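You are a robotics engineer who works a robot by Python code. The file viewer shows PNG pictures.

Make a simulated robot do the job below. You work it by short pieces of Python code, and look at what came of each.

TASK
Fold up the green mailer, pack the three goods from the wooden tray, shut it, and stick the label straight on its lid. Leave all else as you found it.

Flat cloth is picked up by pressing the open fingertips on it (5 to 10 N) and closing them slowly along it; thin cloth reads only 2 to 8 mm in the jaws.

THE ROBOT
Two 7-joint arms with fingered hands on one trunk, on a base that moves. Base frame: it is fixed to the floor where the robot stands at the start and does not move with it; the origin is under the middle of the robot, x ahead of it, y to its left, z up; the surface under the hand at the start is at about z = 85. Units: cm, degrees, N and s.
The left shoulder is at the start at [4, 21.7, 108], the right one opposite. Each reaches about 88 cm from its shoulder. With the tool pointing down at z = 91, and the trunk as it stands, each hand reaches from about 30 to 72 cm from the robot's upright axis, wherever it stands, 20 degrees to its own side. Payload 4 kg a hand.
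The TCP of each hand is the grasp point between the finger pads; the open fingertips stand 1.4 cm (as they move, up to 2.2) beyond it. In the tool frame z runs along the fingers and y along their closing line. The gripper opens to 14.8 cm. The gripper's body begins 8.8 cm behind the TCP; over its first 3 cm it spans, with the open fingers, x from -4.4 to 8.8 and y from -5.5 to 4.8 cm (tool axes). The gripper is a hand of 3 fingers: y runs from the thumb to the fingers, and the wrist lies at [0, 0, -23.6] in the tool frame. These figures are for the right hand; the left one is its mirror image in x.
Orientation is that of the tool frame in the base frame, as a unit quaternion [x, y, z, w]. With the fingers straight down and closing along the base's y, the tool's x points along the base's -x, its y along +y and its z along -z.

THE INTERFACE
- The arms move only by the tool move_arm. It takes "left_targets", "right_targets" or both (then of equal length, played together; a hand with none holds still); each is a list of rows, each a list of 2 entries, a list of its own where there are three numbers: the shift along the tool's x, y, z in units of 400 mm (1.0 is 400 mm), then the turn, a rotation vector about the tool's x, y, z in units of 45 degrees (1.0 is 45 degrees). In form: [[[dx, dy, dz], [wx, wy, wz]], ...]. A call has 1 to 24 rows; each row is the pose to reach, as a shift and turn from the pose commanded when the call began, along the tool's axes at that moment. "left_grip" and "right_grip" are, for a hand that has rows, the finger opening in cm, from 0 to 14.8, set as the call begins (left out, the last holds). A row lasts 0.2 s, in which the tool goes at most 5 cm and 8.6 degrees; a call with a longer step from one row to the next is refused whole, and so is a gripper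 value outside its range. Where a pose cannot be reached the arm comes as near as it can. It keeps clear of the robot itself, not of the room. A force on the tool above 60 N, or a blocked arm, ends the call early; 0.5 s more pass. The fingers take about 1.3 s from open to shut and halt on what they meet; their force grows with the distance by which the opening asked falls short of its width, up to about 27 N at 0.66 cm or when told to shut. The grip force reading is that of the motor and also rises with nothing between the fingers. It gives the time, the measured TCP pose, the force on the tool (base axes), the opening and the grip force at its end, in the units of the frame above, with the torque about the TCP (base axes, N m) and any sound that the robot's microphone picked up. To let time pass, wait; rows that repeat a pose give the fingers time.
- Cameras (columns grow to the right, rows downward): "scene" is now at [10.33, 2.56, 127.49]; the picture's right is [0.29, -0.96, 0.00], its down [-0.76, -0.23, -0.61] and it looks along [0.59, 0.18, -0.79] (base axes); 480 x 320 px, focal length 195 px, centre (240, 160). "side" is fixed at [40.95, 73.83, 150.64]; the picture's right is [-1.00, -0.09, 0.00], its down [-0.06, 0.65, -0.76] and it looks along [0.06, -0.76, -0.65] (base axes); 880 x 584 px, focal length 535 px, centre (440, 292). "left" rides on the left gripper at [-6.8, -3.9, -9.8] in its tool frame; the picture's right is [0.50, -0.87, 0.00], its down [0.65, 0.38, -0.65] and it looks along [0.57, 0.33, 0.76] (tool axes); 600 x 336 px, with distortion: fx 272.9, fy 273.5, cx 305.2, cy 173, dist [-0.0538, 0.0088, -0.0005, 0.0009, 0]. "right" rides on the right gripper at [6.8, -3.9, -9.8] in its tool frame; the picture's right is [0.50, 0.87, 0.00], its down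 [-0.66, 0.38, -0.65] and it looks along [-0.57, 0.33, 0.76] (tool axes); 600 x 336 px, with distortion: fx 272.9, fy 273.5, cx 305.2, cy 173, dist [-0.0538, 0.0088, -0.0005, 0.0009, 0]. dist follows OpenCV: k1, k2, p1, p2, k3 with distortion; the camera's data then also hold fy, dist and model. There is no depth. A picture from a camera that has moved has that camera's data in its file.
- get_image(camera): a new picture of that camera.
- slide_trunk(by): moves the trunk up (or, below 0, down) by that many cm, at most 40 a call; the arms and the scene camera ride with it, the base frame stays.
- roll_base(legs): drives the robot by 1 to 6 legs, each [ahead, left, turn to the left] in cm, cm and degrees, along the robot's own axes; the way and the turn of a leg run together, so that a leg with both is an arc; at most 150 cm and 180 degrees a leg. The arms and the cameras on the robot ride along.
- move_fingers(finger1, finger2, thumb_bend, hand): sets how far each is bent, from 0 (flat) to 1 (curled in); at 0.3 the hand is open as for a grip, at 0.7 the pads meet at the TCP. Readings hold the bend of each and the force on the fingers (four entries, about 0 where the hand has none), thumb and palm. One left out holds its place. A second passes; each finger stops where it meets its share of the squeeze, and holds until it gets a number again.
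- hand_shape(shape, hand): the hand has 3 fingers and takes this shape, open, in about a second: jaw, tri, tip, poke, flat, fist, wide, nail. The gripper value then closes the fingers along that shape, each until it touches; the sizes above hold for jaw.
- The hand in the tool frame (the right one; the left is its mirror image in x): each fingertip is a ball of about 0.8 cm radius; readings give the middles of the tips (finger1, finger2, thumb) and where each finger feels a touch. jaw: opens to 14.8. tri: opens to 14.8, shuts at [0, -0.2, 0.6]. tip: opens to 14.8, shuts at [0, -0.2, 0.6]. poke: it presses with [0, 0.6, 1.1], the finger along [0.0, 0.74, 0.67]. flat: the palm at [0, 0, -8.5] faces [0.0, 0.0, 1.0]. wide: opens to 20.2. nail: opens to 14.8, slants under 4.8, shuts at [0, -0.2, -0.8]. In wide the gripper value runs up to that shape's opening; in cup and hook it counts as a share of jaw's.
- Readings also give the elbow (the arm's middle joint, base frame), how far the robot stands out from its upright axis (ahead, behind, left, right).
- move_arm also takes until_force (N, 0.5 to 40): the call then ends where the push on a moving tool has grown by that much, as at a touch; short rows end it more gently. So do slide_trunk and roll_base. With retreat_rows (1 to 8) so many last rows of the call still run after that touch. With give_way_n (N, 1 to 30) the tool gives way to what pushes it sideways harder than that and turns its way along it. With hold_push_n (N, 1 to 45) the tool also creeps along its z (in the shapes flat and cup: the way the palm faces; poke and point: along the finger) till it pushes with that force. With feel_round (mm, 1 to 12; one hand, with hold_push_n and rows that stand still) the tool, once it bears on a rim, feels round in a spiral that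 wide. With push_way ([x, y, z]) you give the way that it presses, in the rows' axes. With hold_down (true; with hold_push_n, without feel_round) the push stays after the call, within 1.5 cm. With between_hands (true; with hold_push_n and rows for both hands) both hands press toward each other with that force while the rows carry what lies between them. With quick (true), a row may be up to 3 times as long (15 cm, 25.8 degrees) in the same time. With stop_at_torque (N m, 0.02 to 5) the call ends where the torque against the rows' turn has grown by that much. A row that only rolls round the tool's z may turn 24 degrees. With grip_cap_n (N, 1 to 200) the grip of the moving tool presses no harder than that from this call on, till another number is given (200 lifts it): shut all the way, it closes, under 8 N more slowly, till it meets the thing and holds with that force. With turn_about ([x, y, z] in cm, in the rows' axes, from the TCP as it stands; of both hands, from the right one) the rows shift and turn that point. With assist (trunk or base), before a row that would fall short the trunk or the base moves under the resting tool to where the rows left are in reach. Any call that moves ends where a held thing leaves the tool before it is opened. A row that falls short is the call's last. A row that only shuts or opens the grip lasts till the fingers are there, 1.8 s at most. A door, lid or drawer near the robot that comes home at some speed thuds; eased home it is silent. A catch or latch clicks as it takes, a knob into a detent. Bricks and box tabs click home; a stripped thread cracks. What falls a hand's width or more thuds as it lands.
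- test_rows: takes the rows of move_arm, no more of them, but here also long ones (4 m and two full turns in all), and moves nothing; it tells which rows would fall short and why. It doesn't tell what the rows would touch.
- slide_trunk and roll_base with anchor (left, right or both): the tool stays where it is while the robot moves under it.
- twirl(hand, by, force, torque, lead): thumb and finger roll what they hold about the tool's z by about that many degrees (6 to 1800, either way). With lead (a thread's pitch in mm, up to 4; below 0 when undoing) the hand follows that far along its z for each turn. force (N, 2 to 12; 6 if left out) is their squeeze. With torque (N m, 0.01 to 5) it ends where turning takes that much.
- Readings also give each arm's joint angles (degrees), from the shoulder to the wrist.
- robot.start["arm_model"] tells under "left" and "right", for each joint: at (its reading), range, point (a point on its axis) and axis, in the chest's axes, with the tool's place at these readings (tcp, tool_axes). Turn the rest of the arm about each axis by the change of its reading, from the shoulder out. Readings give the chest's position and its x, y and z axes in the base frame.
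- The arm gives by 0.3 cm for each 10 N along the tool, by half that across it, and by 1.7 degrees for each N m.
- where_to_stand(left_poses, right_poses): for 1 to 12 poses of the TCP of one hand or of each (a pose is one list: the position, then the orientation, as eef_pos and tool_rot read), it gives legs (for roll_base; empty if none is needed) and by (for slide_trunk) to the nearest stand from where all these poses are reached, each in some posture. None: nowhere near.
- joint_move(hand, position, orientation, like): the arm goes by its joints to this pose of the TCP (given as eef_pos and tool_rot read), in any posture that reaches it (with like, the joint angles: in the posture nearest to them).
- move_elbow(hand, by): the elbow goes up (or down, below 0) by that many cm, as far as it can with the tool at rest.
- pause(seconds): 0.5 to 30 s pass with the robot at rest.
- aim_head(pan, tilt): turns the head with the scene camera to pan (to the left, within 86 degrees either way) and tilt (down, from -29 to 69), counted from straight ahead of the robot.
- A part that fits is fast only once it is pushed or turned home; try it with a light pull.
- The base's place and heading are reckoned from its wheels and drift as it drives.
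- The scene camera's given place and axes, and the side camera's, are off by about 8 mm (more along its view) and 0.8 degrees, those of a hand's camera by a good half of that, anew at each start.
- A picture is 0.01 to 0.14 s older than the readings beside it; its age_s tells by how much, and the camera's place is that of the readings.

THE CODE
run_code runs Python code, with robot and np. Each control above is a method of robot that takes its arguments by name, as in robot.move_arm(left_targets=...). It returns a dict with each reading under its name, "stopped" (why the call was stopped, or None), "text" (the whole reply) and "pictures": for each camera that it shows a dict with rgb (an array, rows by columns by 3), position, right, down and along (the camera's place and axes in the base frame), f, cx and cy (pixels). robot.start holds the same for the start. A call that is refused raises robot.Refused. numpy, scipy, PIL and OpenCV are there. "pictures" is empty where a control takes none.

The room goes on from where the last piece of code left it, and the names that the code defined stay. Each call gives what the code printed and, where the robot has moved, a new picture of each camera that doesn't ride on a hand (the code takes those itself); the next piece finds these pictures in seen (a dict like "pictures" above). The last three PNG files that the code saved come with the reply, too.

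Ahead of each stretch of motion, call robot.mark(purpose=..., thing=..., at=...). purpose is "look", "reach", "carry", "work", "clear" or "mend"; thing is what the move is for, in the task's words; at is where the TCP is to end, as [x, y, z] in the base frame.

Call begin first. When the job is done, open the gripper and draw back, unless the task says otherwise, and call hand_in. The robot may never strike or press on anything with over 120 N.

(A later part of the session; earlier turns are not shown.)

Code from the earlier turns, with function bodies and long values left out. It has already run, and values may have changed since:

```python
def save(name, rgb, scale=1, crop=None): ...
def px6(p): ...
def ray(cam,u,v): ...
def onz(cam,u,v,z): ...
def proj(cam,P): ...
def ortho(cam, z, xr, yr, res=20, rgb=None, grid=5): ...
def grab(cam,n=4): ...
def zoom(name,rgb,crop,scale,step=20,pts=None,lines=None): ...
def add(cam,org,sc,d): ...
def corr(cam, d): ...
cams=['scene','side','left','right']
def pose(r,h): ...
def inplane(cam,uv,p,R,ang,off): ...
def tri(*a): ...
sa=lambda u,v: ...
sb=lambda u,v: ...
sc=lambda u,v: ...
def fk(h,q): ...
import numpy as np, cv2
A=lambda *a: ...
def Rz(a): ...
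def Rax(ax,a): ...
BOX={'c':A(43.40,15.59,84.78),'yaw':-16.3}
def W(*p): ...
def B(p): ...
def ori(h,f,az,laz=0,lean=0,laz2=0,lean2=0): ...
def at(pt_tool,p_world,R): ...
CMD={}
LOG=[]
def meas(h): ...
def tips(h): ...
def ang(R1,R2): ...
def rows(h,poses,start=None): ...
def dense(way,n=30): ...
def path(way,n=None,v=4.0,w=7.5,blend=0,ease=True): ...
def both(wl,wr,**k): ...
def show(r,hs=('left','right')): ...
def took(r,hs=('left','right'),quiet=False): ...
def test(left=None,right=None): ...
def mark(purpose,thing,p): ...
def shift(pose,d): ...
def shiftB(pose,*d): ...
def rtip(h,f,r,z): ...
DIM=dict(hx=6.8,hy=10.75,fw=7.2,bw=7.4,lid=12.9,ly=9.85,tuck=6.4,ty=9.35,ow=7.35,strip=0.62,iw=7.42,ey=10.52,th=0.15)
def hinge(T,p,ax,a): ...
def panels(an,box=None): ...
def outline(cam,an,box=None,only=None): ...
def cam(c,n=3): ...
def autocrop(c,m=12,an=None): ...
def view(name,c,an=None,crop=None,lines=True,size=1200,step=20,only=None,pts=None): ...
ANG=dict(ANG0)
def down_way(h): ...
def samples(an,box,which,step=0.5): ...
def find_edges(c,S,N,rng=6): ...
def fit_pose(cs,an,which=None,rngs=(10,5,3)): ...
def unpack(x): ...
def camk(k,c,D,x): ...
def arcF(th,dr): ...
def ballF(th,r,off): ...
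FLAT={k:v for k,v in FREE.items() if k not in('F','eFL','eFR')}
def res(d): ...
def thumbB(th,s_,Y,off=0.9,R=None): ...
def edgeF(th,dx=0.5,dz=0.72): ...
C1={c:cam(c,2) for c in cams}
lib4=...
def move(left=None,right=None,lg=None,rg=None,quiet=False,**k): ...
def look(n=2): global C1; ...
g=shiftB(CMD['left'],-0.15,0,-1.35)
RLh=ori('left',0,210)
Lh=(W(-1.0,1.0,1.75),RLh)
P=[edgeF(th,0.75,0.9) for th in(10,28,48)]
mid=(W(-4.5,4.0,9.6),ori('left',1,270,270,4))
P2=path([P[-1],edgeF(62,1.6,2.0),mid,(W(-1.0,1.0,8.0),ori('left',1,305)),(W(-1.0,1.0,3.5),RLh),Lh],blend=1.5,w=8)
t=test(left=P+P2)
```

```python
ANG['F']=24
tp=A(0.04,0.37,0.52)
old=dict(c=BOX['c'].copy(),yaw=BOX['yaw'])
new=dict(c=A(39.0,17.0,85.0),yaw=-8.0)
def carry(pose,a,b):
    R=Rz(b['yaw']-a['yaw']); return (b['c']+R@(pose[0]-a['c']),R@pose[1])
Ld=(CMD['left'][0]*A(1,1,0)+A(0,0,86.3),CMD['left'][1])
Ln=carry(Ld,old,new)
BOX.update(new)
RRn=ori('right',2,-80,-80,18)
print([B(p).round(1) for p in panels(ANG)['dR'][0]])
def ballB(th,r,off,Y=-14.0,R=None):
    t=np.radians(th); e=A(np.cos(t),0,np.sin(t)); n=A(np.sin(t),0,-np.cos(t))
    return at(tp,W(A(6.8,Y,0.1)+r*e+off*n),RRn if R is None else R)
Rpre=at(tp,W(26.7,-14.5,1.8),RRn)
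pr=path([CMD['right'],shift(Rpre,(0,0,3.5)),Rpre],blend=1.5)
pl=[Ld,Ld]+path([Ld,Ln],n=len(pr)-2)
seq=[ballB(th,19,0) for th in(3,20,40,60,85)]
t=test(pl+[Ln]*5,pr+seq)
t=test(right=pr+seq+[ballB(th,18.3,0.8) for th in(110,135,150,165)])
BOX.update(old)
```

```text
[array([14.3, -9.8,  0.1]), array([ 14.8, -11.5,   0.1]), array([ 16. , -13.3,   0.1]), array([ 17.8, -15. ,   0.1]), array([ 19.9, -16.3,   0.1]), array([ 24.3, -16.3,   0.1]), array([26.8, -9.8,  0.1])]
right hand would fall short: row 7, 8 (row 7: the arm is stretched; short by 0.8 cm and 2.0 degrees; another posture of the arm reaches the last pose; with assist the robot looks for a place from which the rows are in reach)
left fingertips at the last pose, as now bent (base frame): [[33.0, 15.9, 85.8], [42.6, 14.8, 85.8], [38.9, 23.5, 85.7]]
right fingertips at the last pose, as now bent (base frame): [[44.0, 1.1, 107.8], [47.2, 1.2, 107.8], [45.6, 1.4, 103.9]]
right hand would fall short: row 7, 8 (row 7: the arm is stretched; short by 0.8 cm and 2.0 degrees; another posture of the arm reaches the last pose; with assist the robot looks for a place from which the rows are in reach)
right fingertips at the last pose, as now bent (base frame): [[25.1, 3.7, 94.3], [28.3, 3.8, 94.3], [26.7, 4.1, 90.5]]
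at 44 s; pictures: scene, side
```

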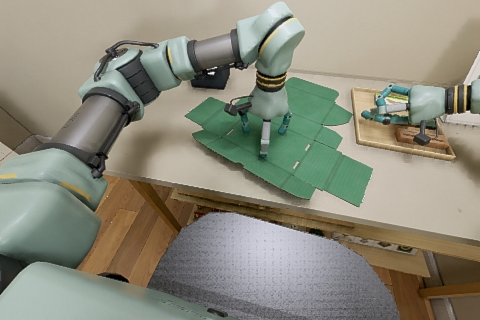

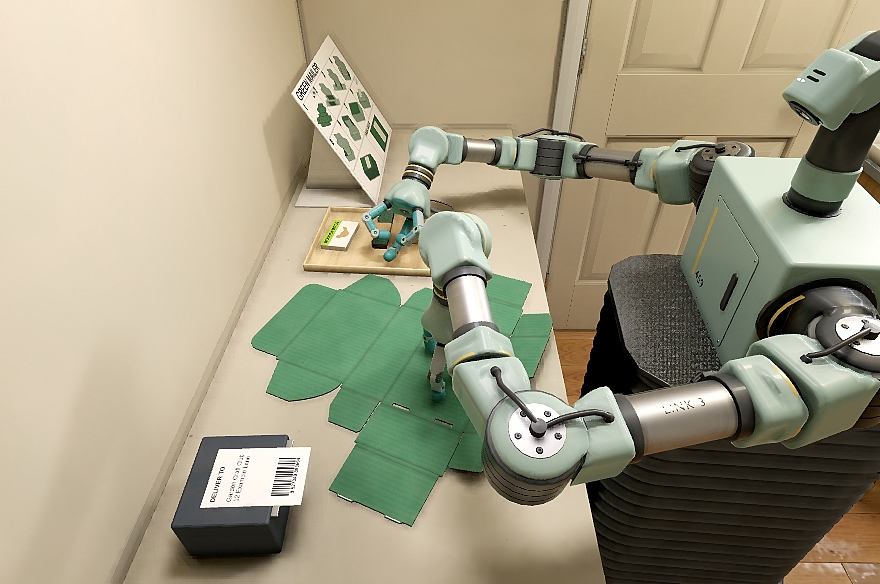

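```python
new=dict(c=A(37.0,16.5,85.0),yaw=-9.0)
Ln=carry(Ld,old,new)
BOX.update(new)
RRn=ori('right',2,-84,-84,22)
Rpre=at(tp,W(26.8,-14.5,1.7),RRn)
pr=path([CMD['right'],shift(Rpre,(0,0,3.0)),Rpre],blend=1.5,n=10)
pl=[Ld,Ld]+path([Ld,Ln],n=7)+[Ln]
seq=[ballB(th,19,0) for th in(3,20,40,60,85)]
t=test(pl+[Ln]*5,pr+seq)
t2=test(right=pr+seq+[ballB(th,18.3,0.8) for th in(110,135,150,165)])
print([B(p+R@tp).round(1).tolist() for p,R in pr])
if 'short' not in t['text']+t2['text']:
    mark('carry','green mailer',Ln[0])
    r=move(pl,pr)
    look()
    BOX.update(fit_pose([C1[c] for c in('side','scene')],ANG,FLAT,rngs=(16,8,3)))
    show(r)
    view('a.png',C1['right']); view('b.png',C1['side']); view('c.png',C1['left'])
else: BOX.update(old)
```

```text
every row is in reach
left fingertips at the last pose, as now bent (base frame): [[31.0, 15.5, 85.8], [40.5, 14.2, 85.8], [37.0, 23.0, 85.7]]
right fingertips at the last pose, as now bent (base frame): [[41.7, 0.3, 107.7], [44.9, 0.2, 107.7], [43.3, 0.8, 103.9]]
every row is in reach
right fingertips at the last pose, as now bent (base frame): [[22.8, 3.3, 94.3], [26.0, 3.1, 94.3], [24.5, 3.8, 90.4]]
[[24.5, -21.1, 4.1], [24.8, -20.3, 4.2], [25.1, -19.4, 4.3], [25.4, -18.5, 4.3], [25.7, -17.7, 4.4], [26.0, -16.8, 4.5], [26.3, -15.9, 4.6], [26.6, -15.1, 4.6], [26.8, -14.5, 3.0], [26.8, -14.5, 1.7]]
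t 47.6 stopped: None
  left tcpB [-0.96  0.94  1.78] F_B [ 0.57 -1.02  8.  ] open 9.68 gf 11.6 ff [3.8, 2.2, 0.0, 0.1, 2.3, 0.0] q [82.5, 26.4, -72.0, 117.5, -139.2, 133.7, 122.2]
     tipsB [[-5.81, -1.82, 1.24], [3.85, -1.77, 1.19], [-1.06, 6.5, 1.18]]
  right tcpB [ 27.03 -14.99   2.08] F_B [ 0.54 -0.83 -0.5 ] open 0.0 gf 0.0 ff [0.1, 0.0, 0.1, 0.0, 0.1, 0.0] q [90.1, 18.5, -82.5, 45.9, -107.7, 101.4, 88.4]
     tipsB [[25.48, -15.52, 5.34], [28.69, -15.17, 5.39], [27.01, -14.73, 1.6]]
  + left_touch : [[-5.12, 2.97, 1.47], [4.99, 2.73, 1.47], [-0.14, -5.96, 1.44]]
  + left joints allow a turn about the tool's z of : [310.0, -70.0]
  + right joints allow a turn about the tool's z of : [90.0, -260.0]
   left err [-0.04  0.01  0.48] 0.7 elbow [32.44, 44.15, 102.64]
   right err [0.13 0.04 0.04] 0.2 elbow [34.57, -21.2, 107.03]
fit [ 37.52  16.63 -10.8 ] n [174, 199] rms 0.64
t 47.6 stopped: None
  left tcpB [-1.47  0.68  1.78] F_B [ 0.6  -1.01  8.  ] open 9.68 gf 11.6 ff [3.8, 2.2, 0.0, 0.1, 2.3, 0.0] q [82.5, 26.4, -72.0, 117.5, -139.2, 133.7, 122.2]
     tipsB [[-6.23, -2.22, 1.24], [3.42, -1.88, 1.19], [-1.75, 6.23, 1.18]]
  right tcpB [ 27.   -14.35   2.08] F_B [ 0.56 -0.81 -0.5 ] open 0.0 gf 0.0 ff [0.1, 0.0, 0.1, 0.0, 0.1, 0.0] q [90.1, 18.5, -82.5, 45.9, -107.7, 101.4, 88.4]
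     tipsB [[25.47, -14.93, 5.34], [28.67, -14.49, 5.39], [26.97, -14.1, 1.6]]
  + left_touch : [[-5.12, 2.97, 1.47], [4.99, 2.73, 1.47], [-0.14, -5.96, 1.44]]
  + left joints allow a turn about the tool's z of : [310.0, -70.0]
  + right joints allow a turn about the tool's z of : [90.0, -260.0]
a.png crop (0, 0, 600, 336) scale 2
b.png crop (265, 259, 594, 554) scale 3
c.png crop (0, 0, 600, 336) scale 2
at 48 s; pictures: scene, side, a.png, b.png, c.png
```

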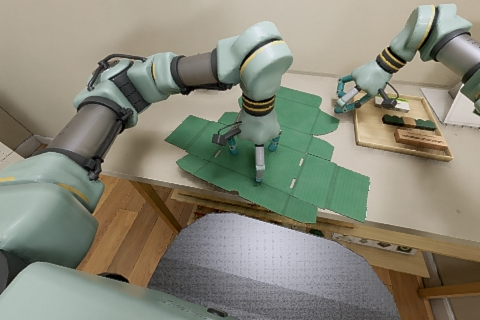

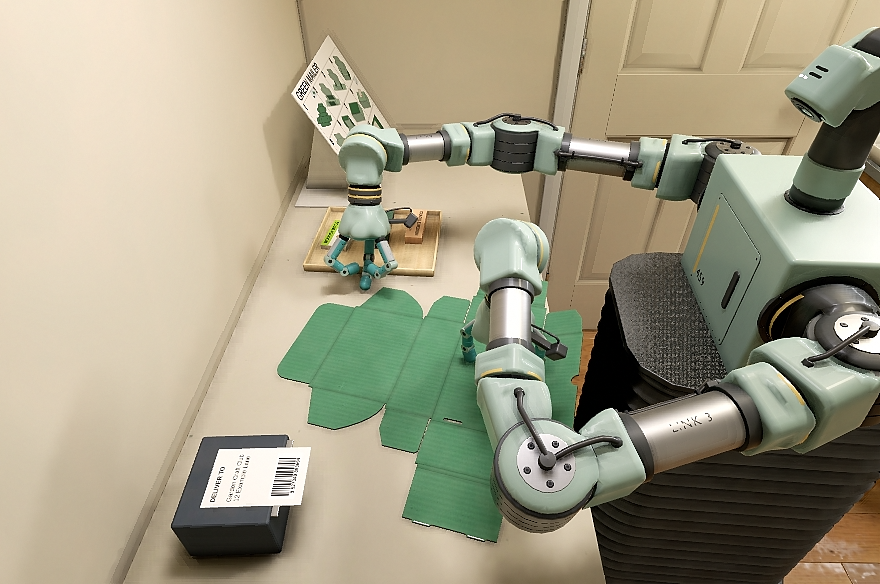

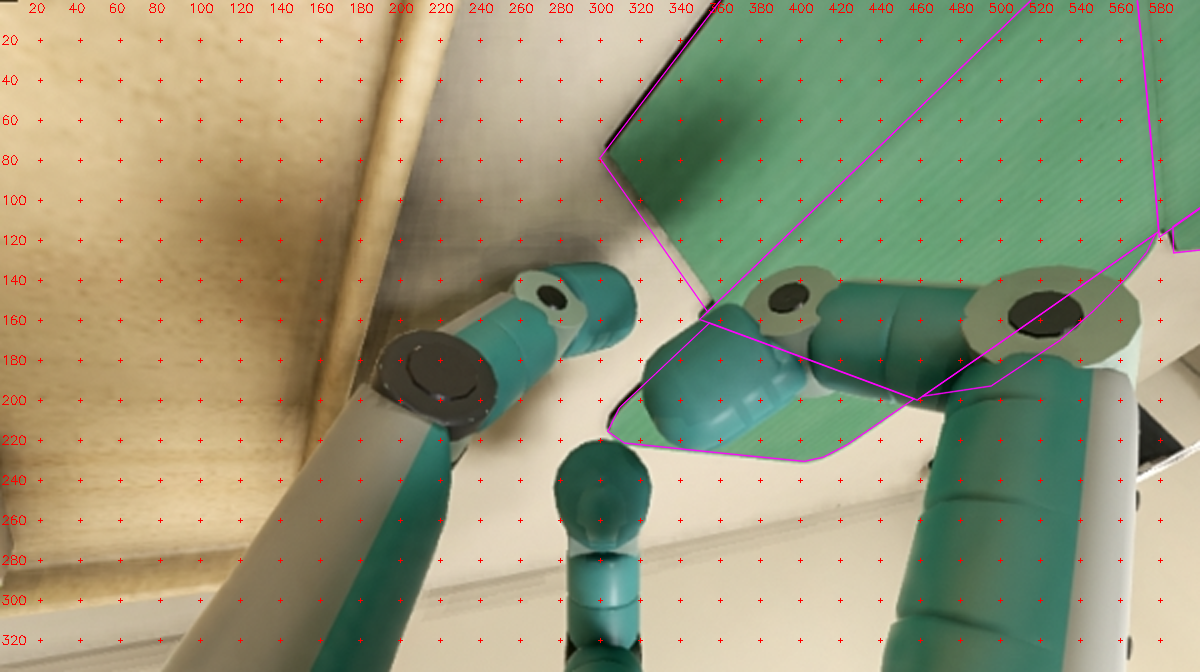

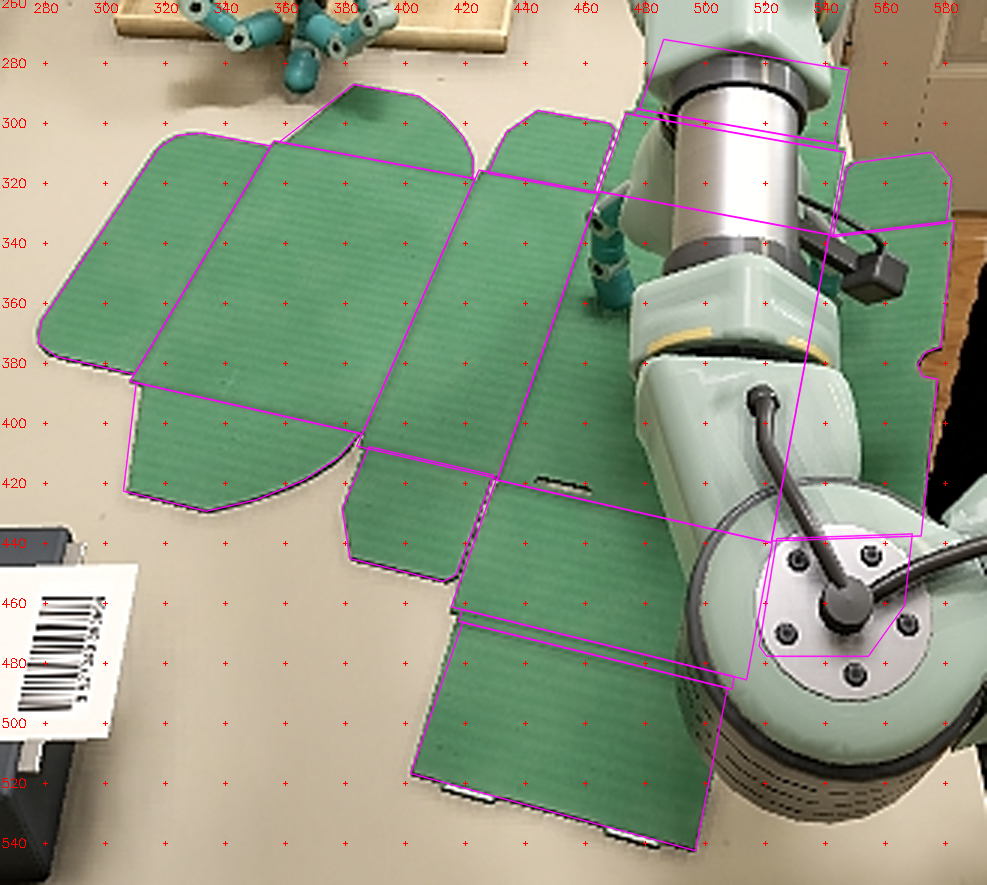

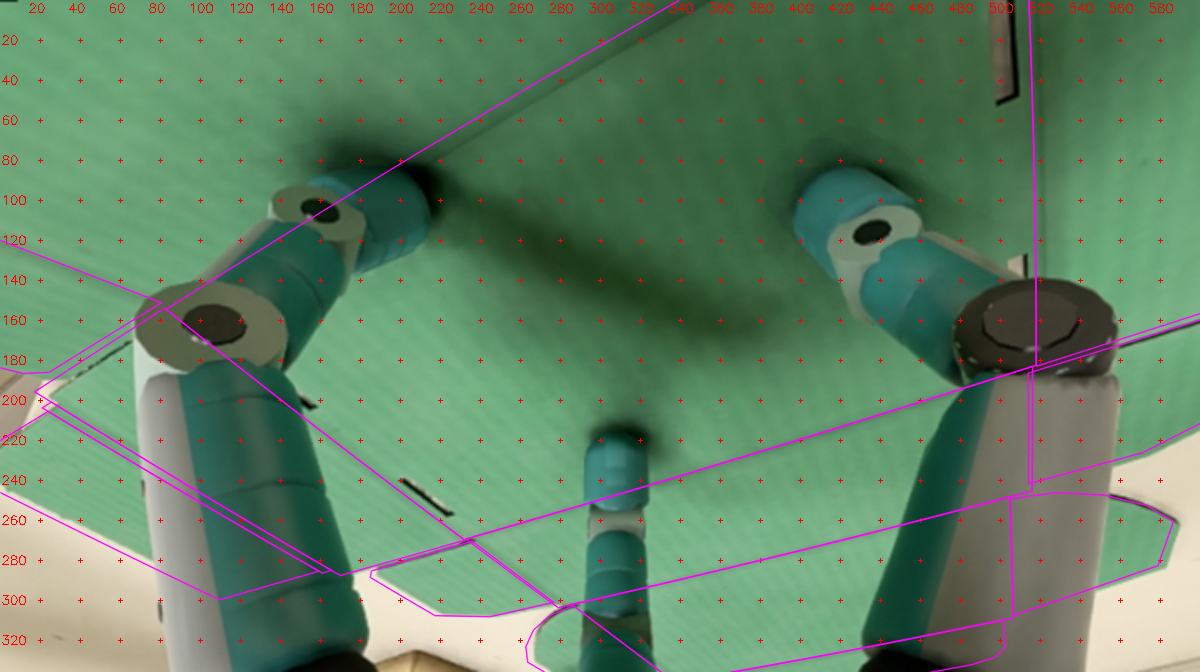

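```python
mark('work','green mailer',meas('left')[0])
r=move(left=[CMD['left']]*4,hold_push_n=18,hold_down=True)
u=A(np.cos(np.radians(160)),np.sin(np.radians(160)),0)
g=shiftB(CMD['right'],*(0.75*u+A(0,0,-0.95)))
mark('reach','green mailer',g[0])
r=move(right=path([CMD['right'],shiftB(CMD['right'],*(0.75*u+A(0,0,-0.3))),g],n=5,ease=False),until_force=1.5)
g=shiftB(CMD['right'],*(1.4*u))
r=move(right=path([CMD['right'],g],n=7,ease=False),until_force=3)
look()
print(fit_pose([C1[c] for c in('side','scene')],ANG,FLAT,rngs=(5,3)))
view('a.png',C1['right'],crop=(220,60,400,220))
```

```text
t 49.1 stopped: None
  left tcpB [-1.38  0.67  1.86] F_B [-0.34 -0.88 16.9 ] open 7.92 gf 0.7 ff [4.9, 4.5, 0.0, 0.0, 7.3, 0.0] q [82.5, 26.4, -72.2, 117.4, -139.3, 133.6, 122.1]
     tipsB [[-5.25, -1.76, 1.3], [2.84, -1.55, 1.39], [-1.57, 5.65, 1.19]]
  + left_mean force : [-1.36, 0.15, 14.94]
  + left_still pressing with : 18
  + left_touch : [[-4.07, 2.18, 1.37], [4.22, 2.31, 1.37], [-0.23, -5.56, 1.38]]
  + right_mean force : [0.0, 0.0, -0.16]
  + left joints allow a turn about the tool's z of : [310.0, -70.0]
   left err [ 0.05 -0.01  0.56] 0.6 elbow [32.62, 44.49, 102.85]
t 51.2 stopped: stopped in row 5 (right hand): the force on the tool changed by as much as was asked; the commanded pose now lies on the row's line, as far along as the tool got
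  right tcpB [ 26.34 -14.22   1.34] F_B [ 0.58 -0.4   0.6 ] open 0.0 gf 0.1 ff [0.1, 0.0, 0.0, 0.1, 1.1, 0.0] q [89.1, 19.7, -82.1, 49.2, -107.9, 100.1, 90.9]
     tipsB [[24.82, -14.82, 4.6], [28.02, -14.37, 4.64], [26.34, -13.87, 0.84]]
  + left_still pressing with : 18
  + left_touch : [[-4.36, 2.22, 1.4], [4.31, 2.36, 1.42], [-0.19, -5.63, 1.4]]
  + right_touch : [None, None, [0.11, 0.18, 1.48]]
  + right joints allow a turn about the tool's z of : [80.0, -260.0]
  + stopped in row 5 (right hand) : the force on the tool changed by as much as was asked; the commanded pose now lies on the row's line, as far along as the tool got
   right err [ 0.18 -0.08  0.25] 0.2 elbow [34.41, -21.88, 106.4]
t 53.1 stopped: stopped in row 7 (right hand): the force on the tool changed by as much as was asked; the commanded pose now lies on the row's line, as far along as the tool got
  right tcpB [ 25.44 -13.97   1.41] F_B [1.89 1.28 2.8 ] open 0.0 gf 0.1 ff [0.1, 0.0, 0.0, 0.0, 4.2, 0.0] q [88.8, 20.9, -81.7, 53.1, -108.2, 99.4, 93.8]
     tipsB [[23.92, -14.56, 4.67], [27.11, -14.11, 4.71], [25.38, -13.72, 0.81]]
  + left_still pressing with : 18
  + left_touch : [[-4.29, 2.15, 1.38], [4.3, 2.34, 1.42], [-0.22, -5.6, 1.37]]
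  + right_touch : [None, None, [0.18, 0.26, 1.52]]
  + right joints allow a turn about the tool's z of : [80.0, -260.0]
  + stopped in row 7 (right hand) : the force on the tool changed by as much as was asked; the commanded pose now lies on the row's line, as far along as the tool got
   right err [ 0.41 -0.22  0.07] 0.0 elbow [34.22, -22.65, 106.17]
fit [ 37.52  16.62 -10.82] n [173, 195] rms 0.65
{'c': array([37.52, 16.62, 85.  ]), 'yaw': np.float64(-10.823495988246185)}
a.png crop (220, 60, 400, 220) scale 6
at 53 s; pictures: scene, side, a.png
```

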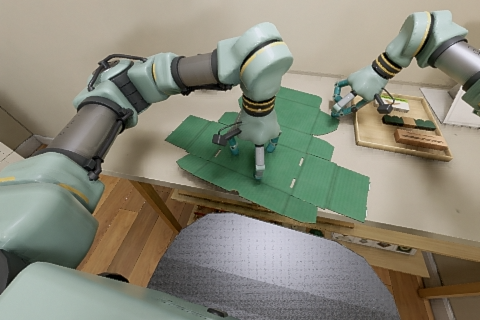

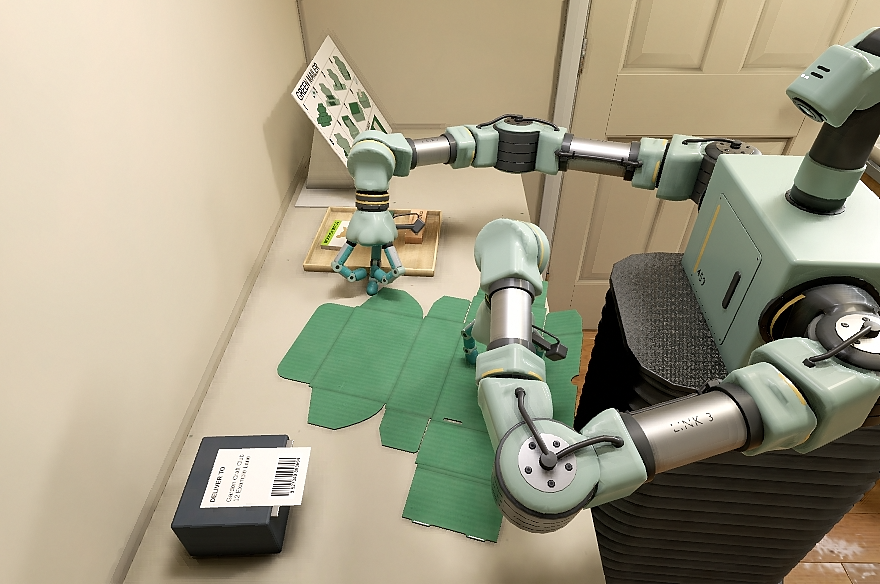

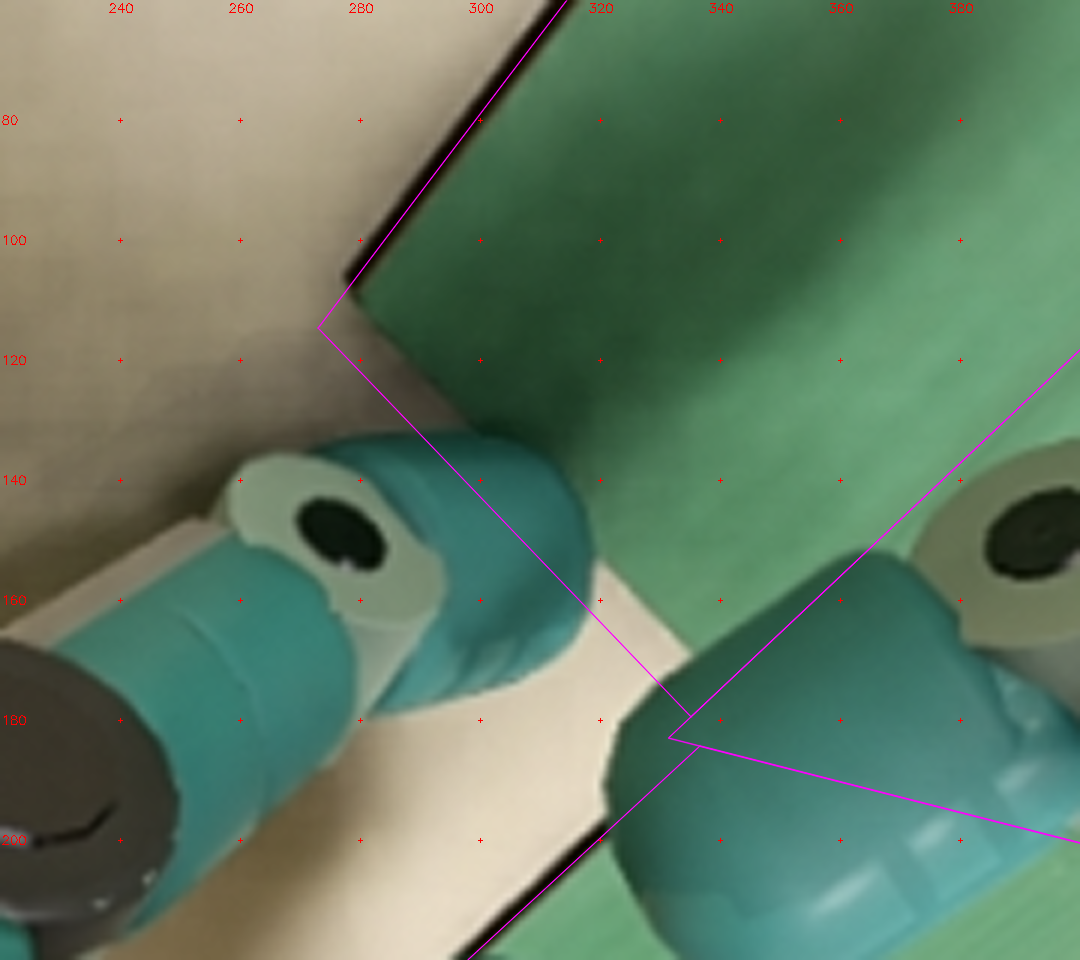

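```python
g=shiftB(CMD['right'],*(0.28*u+A(0,0,0.03)))
mark('work','green mailer',g[0])
r=move(right=[g,g,g])
print(r['right_fingertips'],r['right_moment'],r['left_ft_force'],r['left_opening'])
look()
print(fit_pose([C1[c] for c in('side','scene')],ANG,FLAT,rngs=(5,3)))
view('a.png',C1['right'],crop=(220,60,400,220))
```

```text
t 54.1 stopped: None
  right tcpB [ 25.45 -13.9    1.38] F_B [3.75 0.1  3.1 ] open 0.0 gf 0.0 ff [0.0, 0.1, 0.1, 0.0, 5.9, 0.0] q [88.7, 21.2, -81.6, 54.1, -108.4, 99.1, 94.6]
     tipsB [[23.9, -14.48, 4.63], [27.1, -14.04, 4.69], [25.41, -13.81, 0.83]]
  + left_mean force : [-1.41, 0.65, 18.96]
  + left_still pressing with : 18
  + left_touch : [[-4.34, 2.22, 1.36], [4.31, 2.31, 1.48], [-0.21, -5.57, 1.38]]
  + right_mean force : [5.34, -0.41, 2.68]
  + right_touch : [None, None, [0.35, 0.11, 1.4]]
  + right joints allow a turn about the tool's z of : [80.0, -260.0]
   right err [ 0.27 -0.02 -0.06] 0.4 elbow [33.75, -22.93, 106.07]
[[1.59, 0.88, -3.16], [-1.64, 0.9, -3.2], [0.03, -0.12, 0.54]] [-0.02, -0.06, 0.04] [-1.1, 0.6, 18.1] 8.11
fit [ 37.51  16.63 -10.9 ] n [168, 197] rms 0.66
{'c': array([37.51, 16.63, 85.  ]), 'yaw': np.float64(-10.90354732656194)}
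a.png crop (220, 60, 400, 220) scale 6
at 54 s; pictures: scene, side, a.png
```

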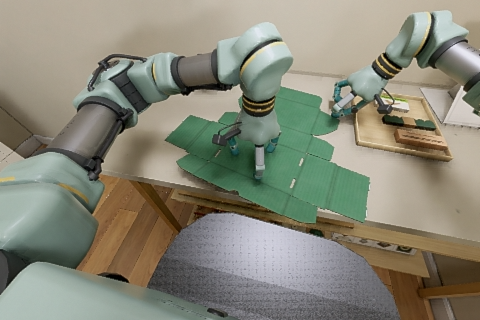

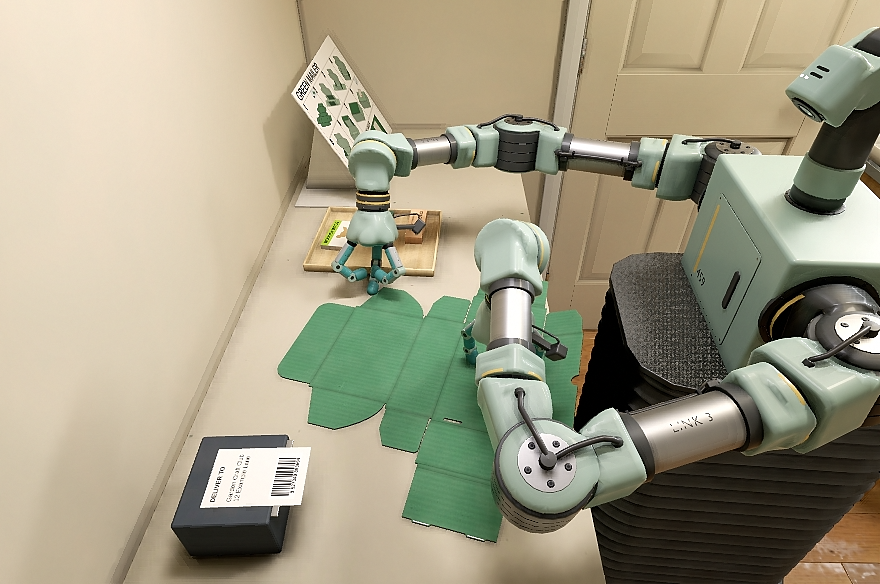

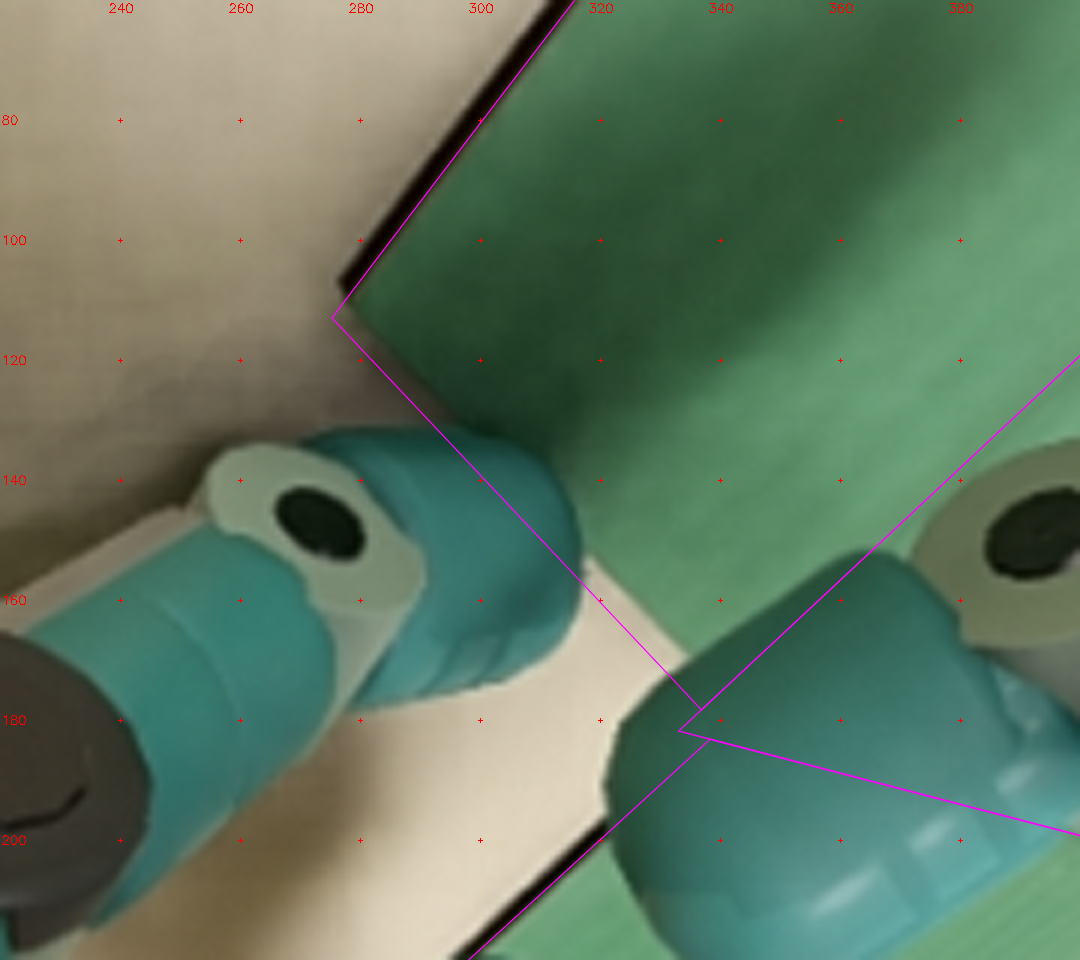

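```python
R_base=CMD['right']; RB=18.05
def arcB(th,dr):
    t=np.radians(th); return shiftB(R_base,-RB+(RB-dr)*np.cos(t),0,(RB-dr)*np.sin(t))
P=[arcB(th,dr) for th,dr in[(0.6,0.02),(2,0.04),(4.5,0.06),(8,0.1),(13,0.14),(19,0.18),(25,0.2),(30,0.2),(32,0.2)]]
mark('work','green mailer',P[-1][0])
r=move(right=P+[P[-1]])
print(r['right_fingertips'],r['right_moment'],r['left_ft_force'],r['left_finger forces'])
look()
view('a.png',C1['right'],dict(F=24,Bk=30)); view('b.png',C1['side'],dict(F=24,Bk=30)); view('c.png',C1['left'],dict(F=24,Bk=30))
```

```text
t 57.0 stopped: None
  right tcpB [ 22.45 -13.78  10.64] F_B [0.08 0.12 0.6 ] open 0.0 gf 0.0 ff [0.1, 0.0, 0.1, 0.0, 0.0, 0.1] q [97.6, 23.7, -81.6, 61.8, -107.1, 107.0, 99.0]
     tipsB [[20.92, -14.36, 13.9], [24.12, -13.91, 13.95], [22.48, -13.59, 10.06]]
  + left_still pressing with : 18
  + left_touch : [[-4.37, 2.27, 1.43], [4.26, 2.26, 1.41], [-0.21, -5.67, 1.34]]
  + right joints allow a turn about the tool's z of : [80.0, -270.0]
   right err [ 0.19  0.1  -0.26] 0.2 elbow [33.1, -24.55, 111.12]
[[1.59, 0.88, -3.16], [-1.64, 0.9, -3.2], [-0.05, -0.05, 0.61]] [-0.05, -0.01, 0.0] [-1.0, 0.1, 19.7] [6.7, 6.6, 0.0, 0.0, 5.2, 0.0]
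a.png crop (0, 0, 600, 336) scale 2
b.png crop (269, 236, 594, 554) scale 3
c.png crop (0, 0, 600, 336) scale 2
at 57 s; pictures: scene, side, a.png, b.png, c.png
```

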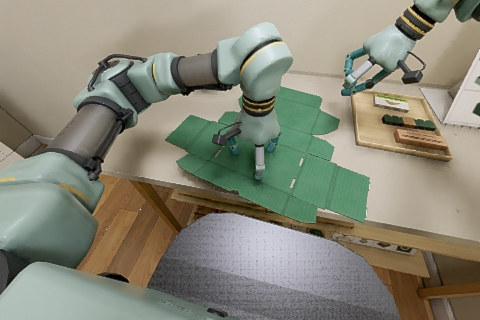

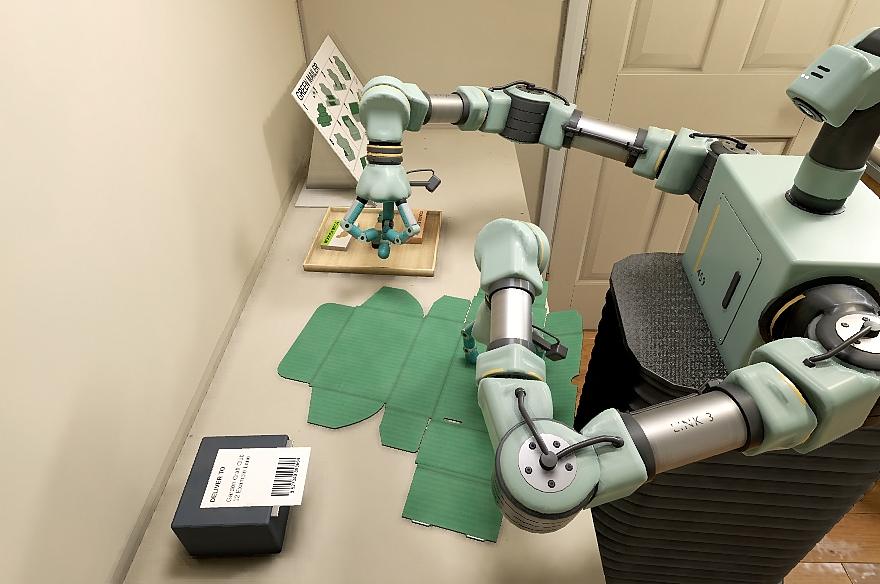

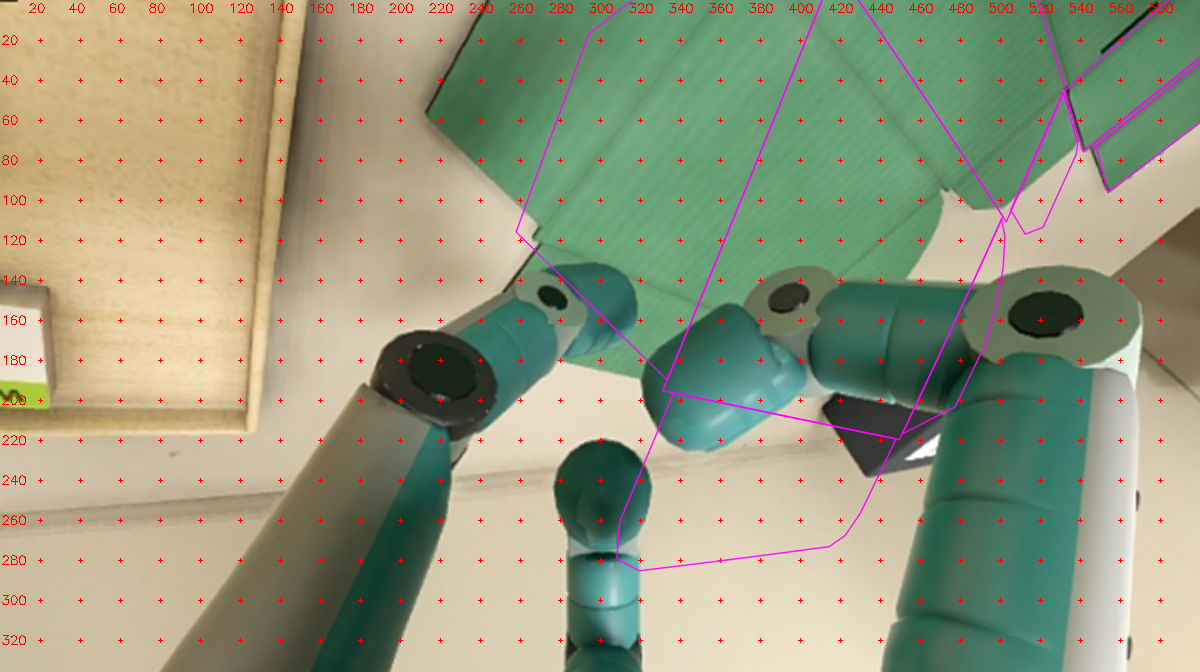

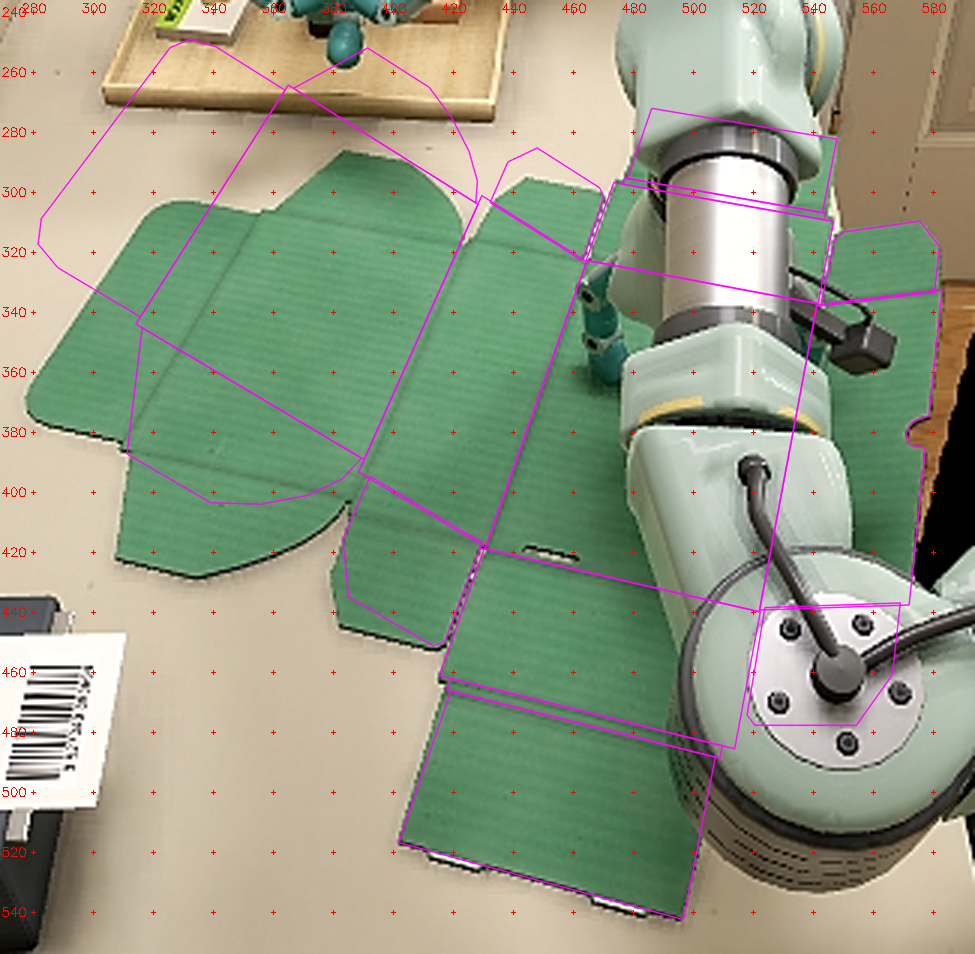

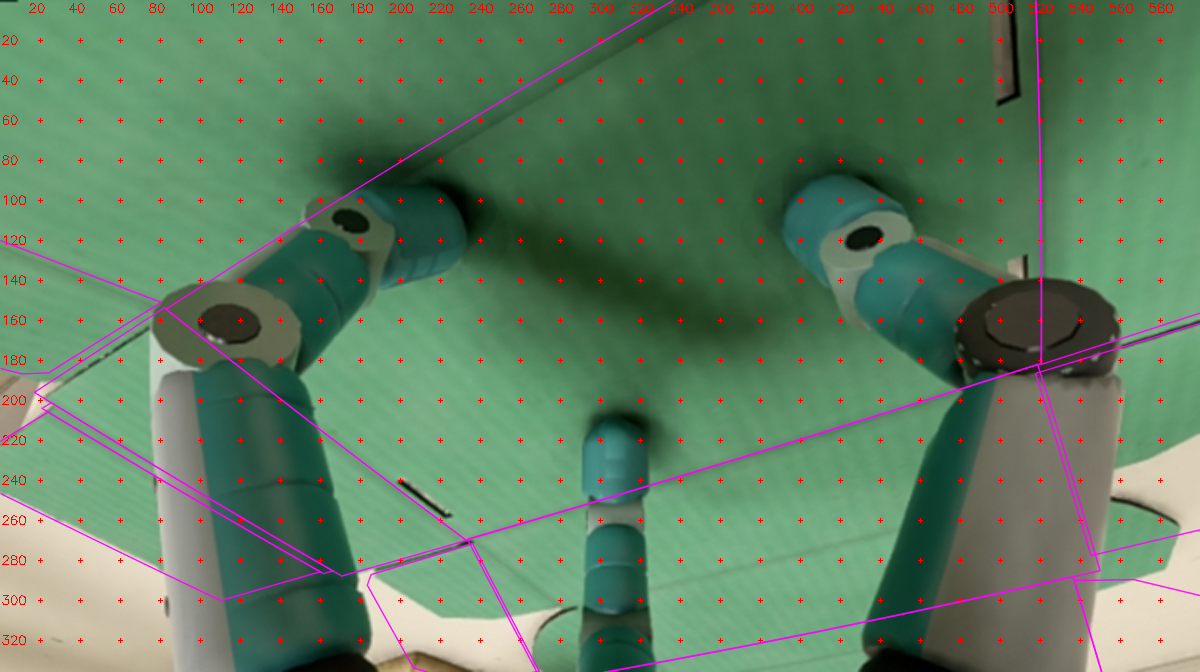

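```python
look(5)
view('a.png',C1['side'],dict(F=24),crop=(270,350,450,470)); view('b.png',C1['side'],dict(F=24),crop=(310,270,480,345)); view('c.png',C1['right'],dict(F=24),crop=(200,0,600,150))
for l in LOG[-4:]: print(l['t'],l['right_eef_pos'],l['right_fingertips'][2],l['chest position'])
```

```text
a.png crop (270, 350, 450, 470) scale 6
b.png crop (310, 270, 480, 345) scale 7
c.png crop (200, 0, 600, 150) scale 3
51.2 [60.73, -2.28, 86.34] [-0.05, 0.14, 0.6] [-4.75, 9.12, 106.33]
53.1 [59.89, -1.86, 86.41] [0.02, 0.01, 0.65] [-4.75, 9.13, 106.33]
54.1 [59.91, -1.79, 86.38] [0.03, -0.12, 0.54] [-4.71, 9.12, 106.33]
57.0 [56.99, -1.11, 95.64] [-0.05, -0.05, 0.61] [-4.76, 9.12, 106.33]
at 57 s; pictures: a.png, b.png, c.png
```

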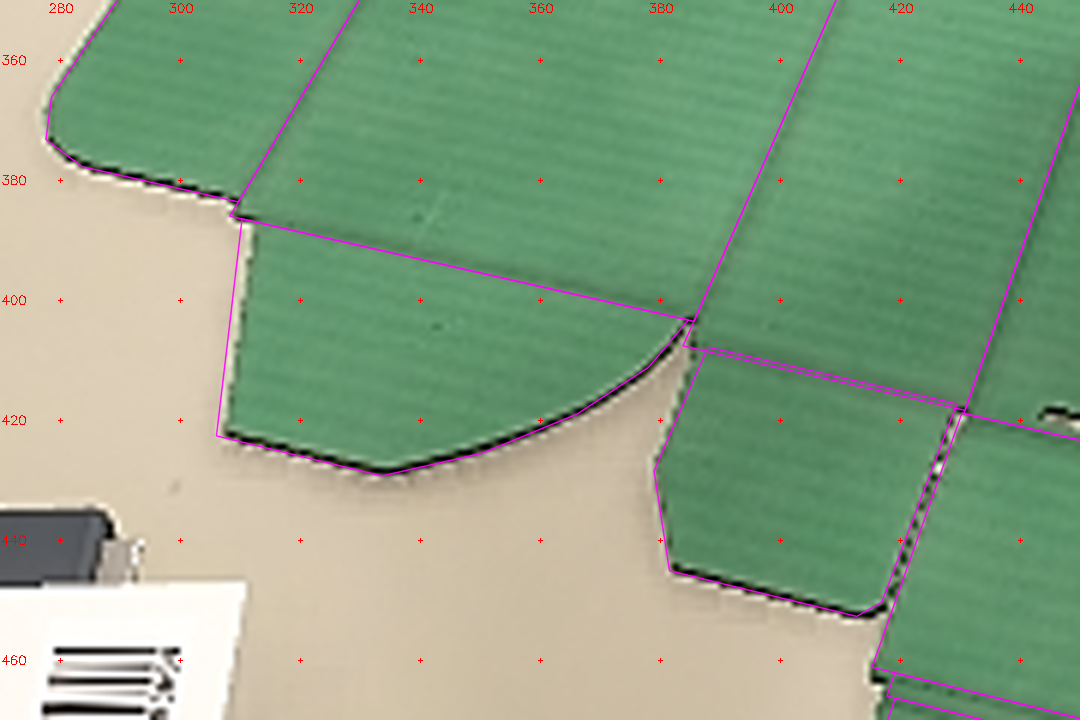

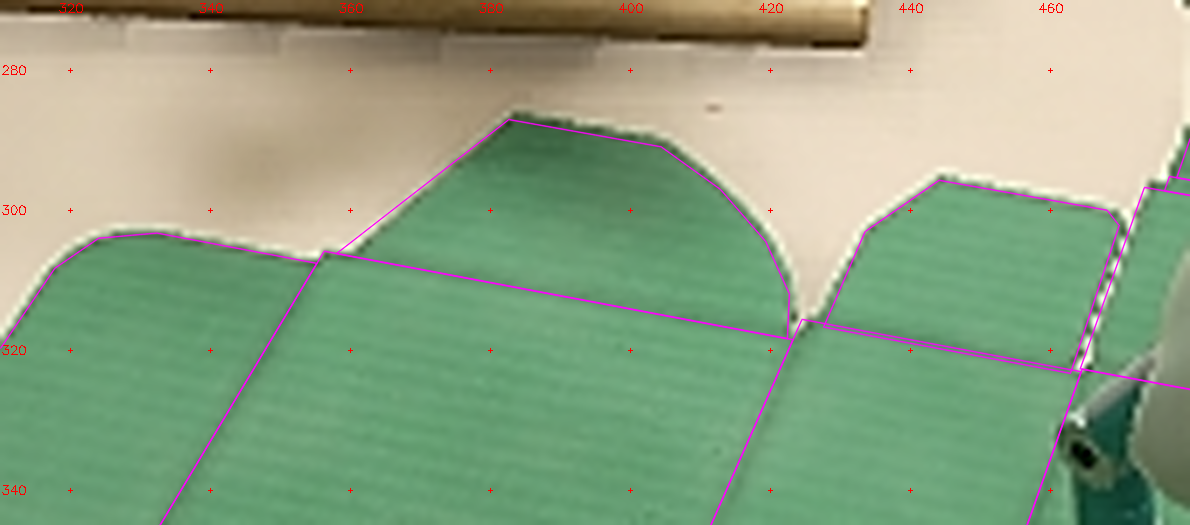

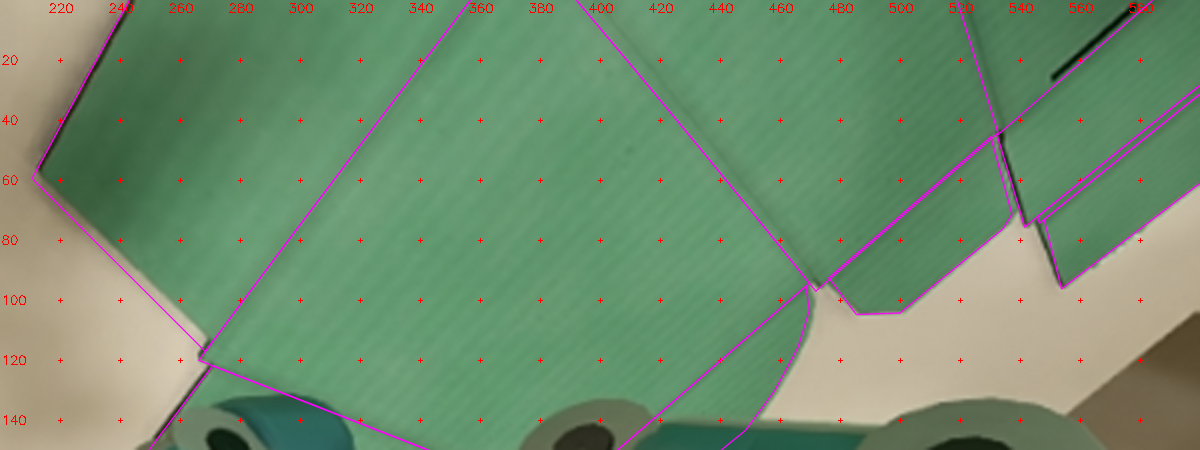

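```python
DIM['th']=0.25
tp=A(0,0,0.6)
CMD['right']=meas('right')
RRn=ori('right',2,-65,-65,17)
Rpre=at(tp,W(26.1,-13.7,1.5),RRn)
pr=path([CMD['right'],shift(Rpre,(0,0,2.5)),Rpre],blend=1.2)
t=test(right=pr+[at(tp,W(26.1,-13.7,0.7),RRn)]+[ballB(th,18.8,0) for th in(3,20,40,60,85)]+[ballB(th,18,0.8) for th in(110,135,150,165)])
if 'short' not in t['text']:
    mark('mend','green mailer',Rpre[0])
    r=move(right=pr)
    g=shiftB(CMD['right'],-0.15,0,-(B(tips('right')[2])[2]-0.65))
    r=move(right=path([CMD['right'],g],n=4,ease=False),until_force=1.5)
    g=shiftB(CMD['right'],*(1.1*u))
    r=move(right=path([CMD['right'],g],n=6,ease=False),until_force=4.5)
    print(r['right_fingertips'])
    look()
    view('a.png',C1['right'],crop=(220,60,400,220))
```

```text
every row is in reach
right fingertips at the last pose, as now bent (base frame): [[23.2, 4.1, 94.5], [26.3, 4.9, 94.5], [24.7, 4.7, 90.6]]
t 59.2 stopped: None
  right tcpB [ 26.2  -14.04   2.16] F_B [ 0.1   0.53 -0.5 ] open 0.0 gf 0.0 ff [0.1, 0.0, 0.1, 0.1, 0.0, 0.1] q [93.5, 11.3, -90.8, 34.2, -106.5, 109.4, 64.0]
     tipsB [[24.78, -14.78, 5.44], [27.71, -13.42, 5.49], [26.19, -13.9, 1.56]]
  + left_still pressing with : 18
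  + left_touch : [[-4.39, 2.18, 1.42], [4.43, 2.4, 1.38], [-0.19, -5.65, 1.38]]
  + right joints allow a turn about the tool's z of : [110.0, -230.0]
   right err [ 0.02 -0.18  0.09] 0.2 elbow [34.97, -16.74, 108.73]
t 60.9 stopped: stopped in row 4 (right hand): the force on the tool changed by as much as was asked; the commanded pose now lies on the row's line, as far along as the tool got
  right tcpB [ 26.04 -14.01   1.38] F_B [0.26 0.25 2.  ] open 0.0 gf 0.1 ff [0.1, 0.0, 0.0, 0.1, 1.1, 0.0] q [92.7, 11.7, -90.5, 35.4, -106.5, 108.3, 65.0]
     tipsB [[24.62, -14.75, 4.66], [27.55, -13.38, 4.71], [25.87, -13.77, 0.88]]
  + left_still pressing with : 18
  + left_touch : [[-4.41, 2.21, 1.46], [4.37, 2.29, 1.43], [-0.25, -5.62, 1.43]]
  + right_touch : [None, None, [0.07, 0.27, 1.45]]
  + right joints allow a turn about the tool's z of : [110.0, -230.0]
  + stopped in row 4 (right hand) : the force on the tool changed by as much as was asked; the commanded pose now lies on the row's line, as far along as the tool got
   right err [ 0.01 -0.15  0.22] 0.2 elbow [35.04, -17.15, 108.04]
t 62.6 stopped: stopped in row 6 (right hand): the force on the tool changed by as much as was asked; the commanded pose now lies on the row's line, as far along as the tool got
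  right tcpB [ 25.57 -13.78   1.28] F_B [0.14 0.33 0.1 ] open 0.0 gf 0.0 ff [0.0, 0.1, 0.0, 0.0, 2.0, 0.0] q [92.6, 13.2, -90.0, 39.6, -106.6, 107.4, 68.1]
     tipsB [[24.15, -14.52, 4.56], [27.08, -13.16, 4.61], [25.53, -13.75, 0.67]]
  + left_still pressing with : 18
  + left_touch : [[-4.47, 2.25, 1.39], [4.3, 2.32, 1.38], [-0.26, -5.67, 1.46]]
  + right_touch : [None, None, [0.27, 0.09, 1.29]]
  + right joints allow a turn about the tool's z of : [110.0, -240.0]
  + stopped in row 6 (right hand) : the force on the tool changed by as much as was asked; the commanded pose now lies on the row's line, as far along as the tool got
   right err [ 0.56 -0.15 -0.1 ] 0.0 elbow [34.93, -17.98, 108.06]
[[1.59, 0.88, -3.16], [-1.64, 0.9, -3.2], [0.02, -0.13, 0.6]]
a.png crop (220, 60, 400, 220) scale 6
at 63 s; pictures: scene, side, a.png
```

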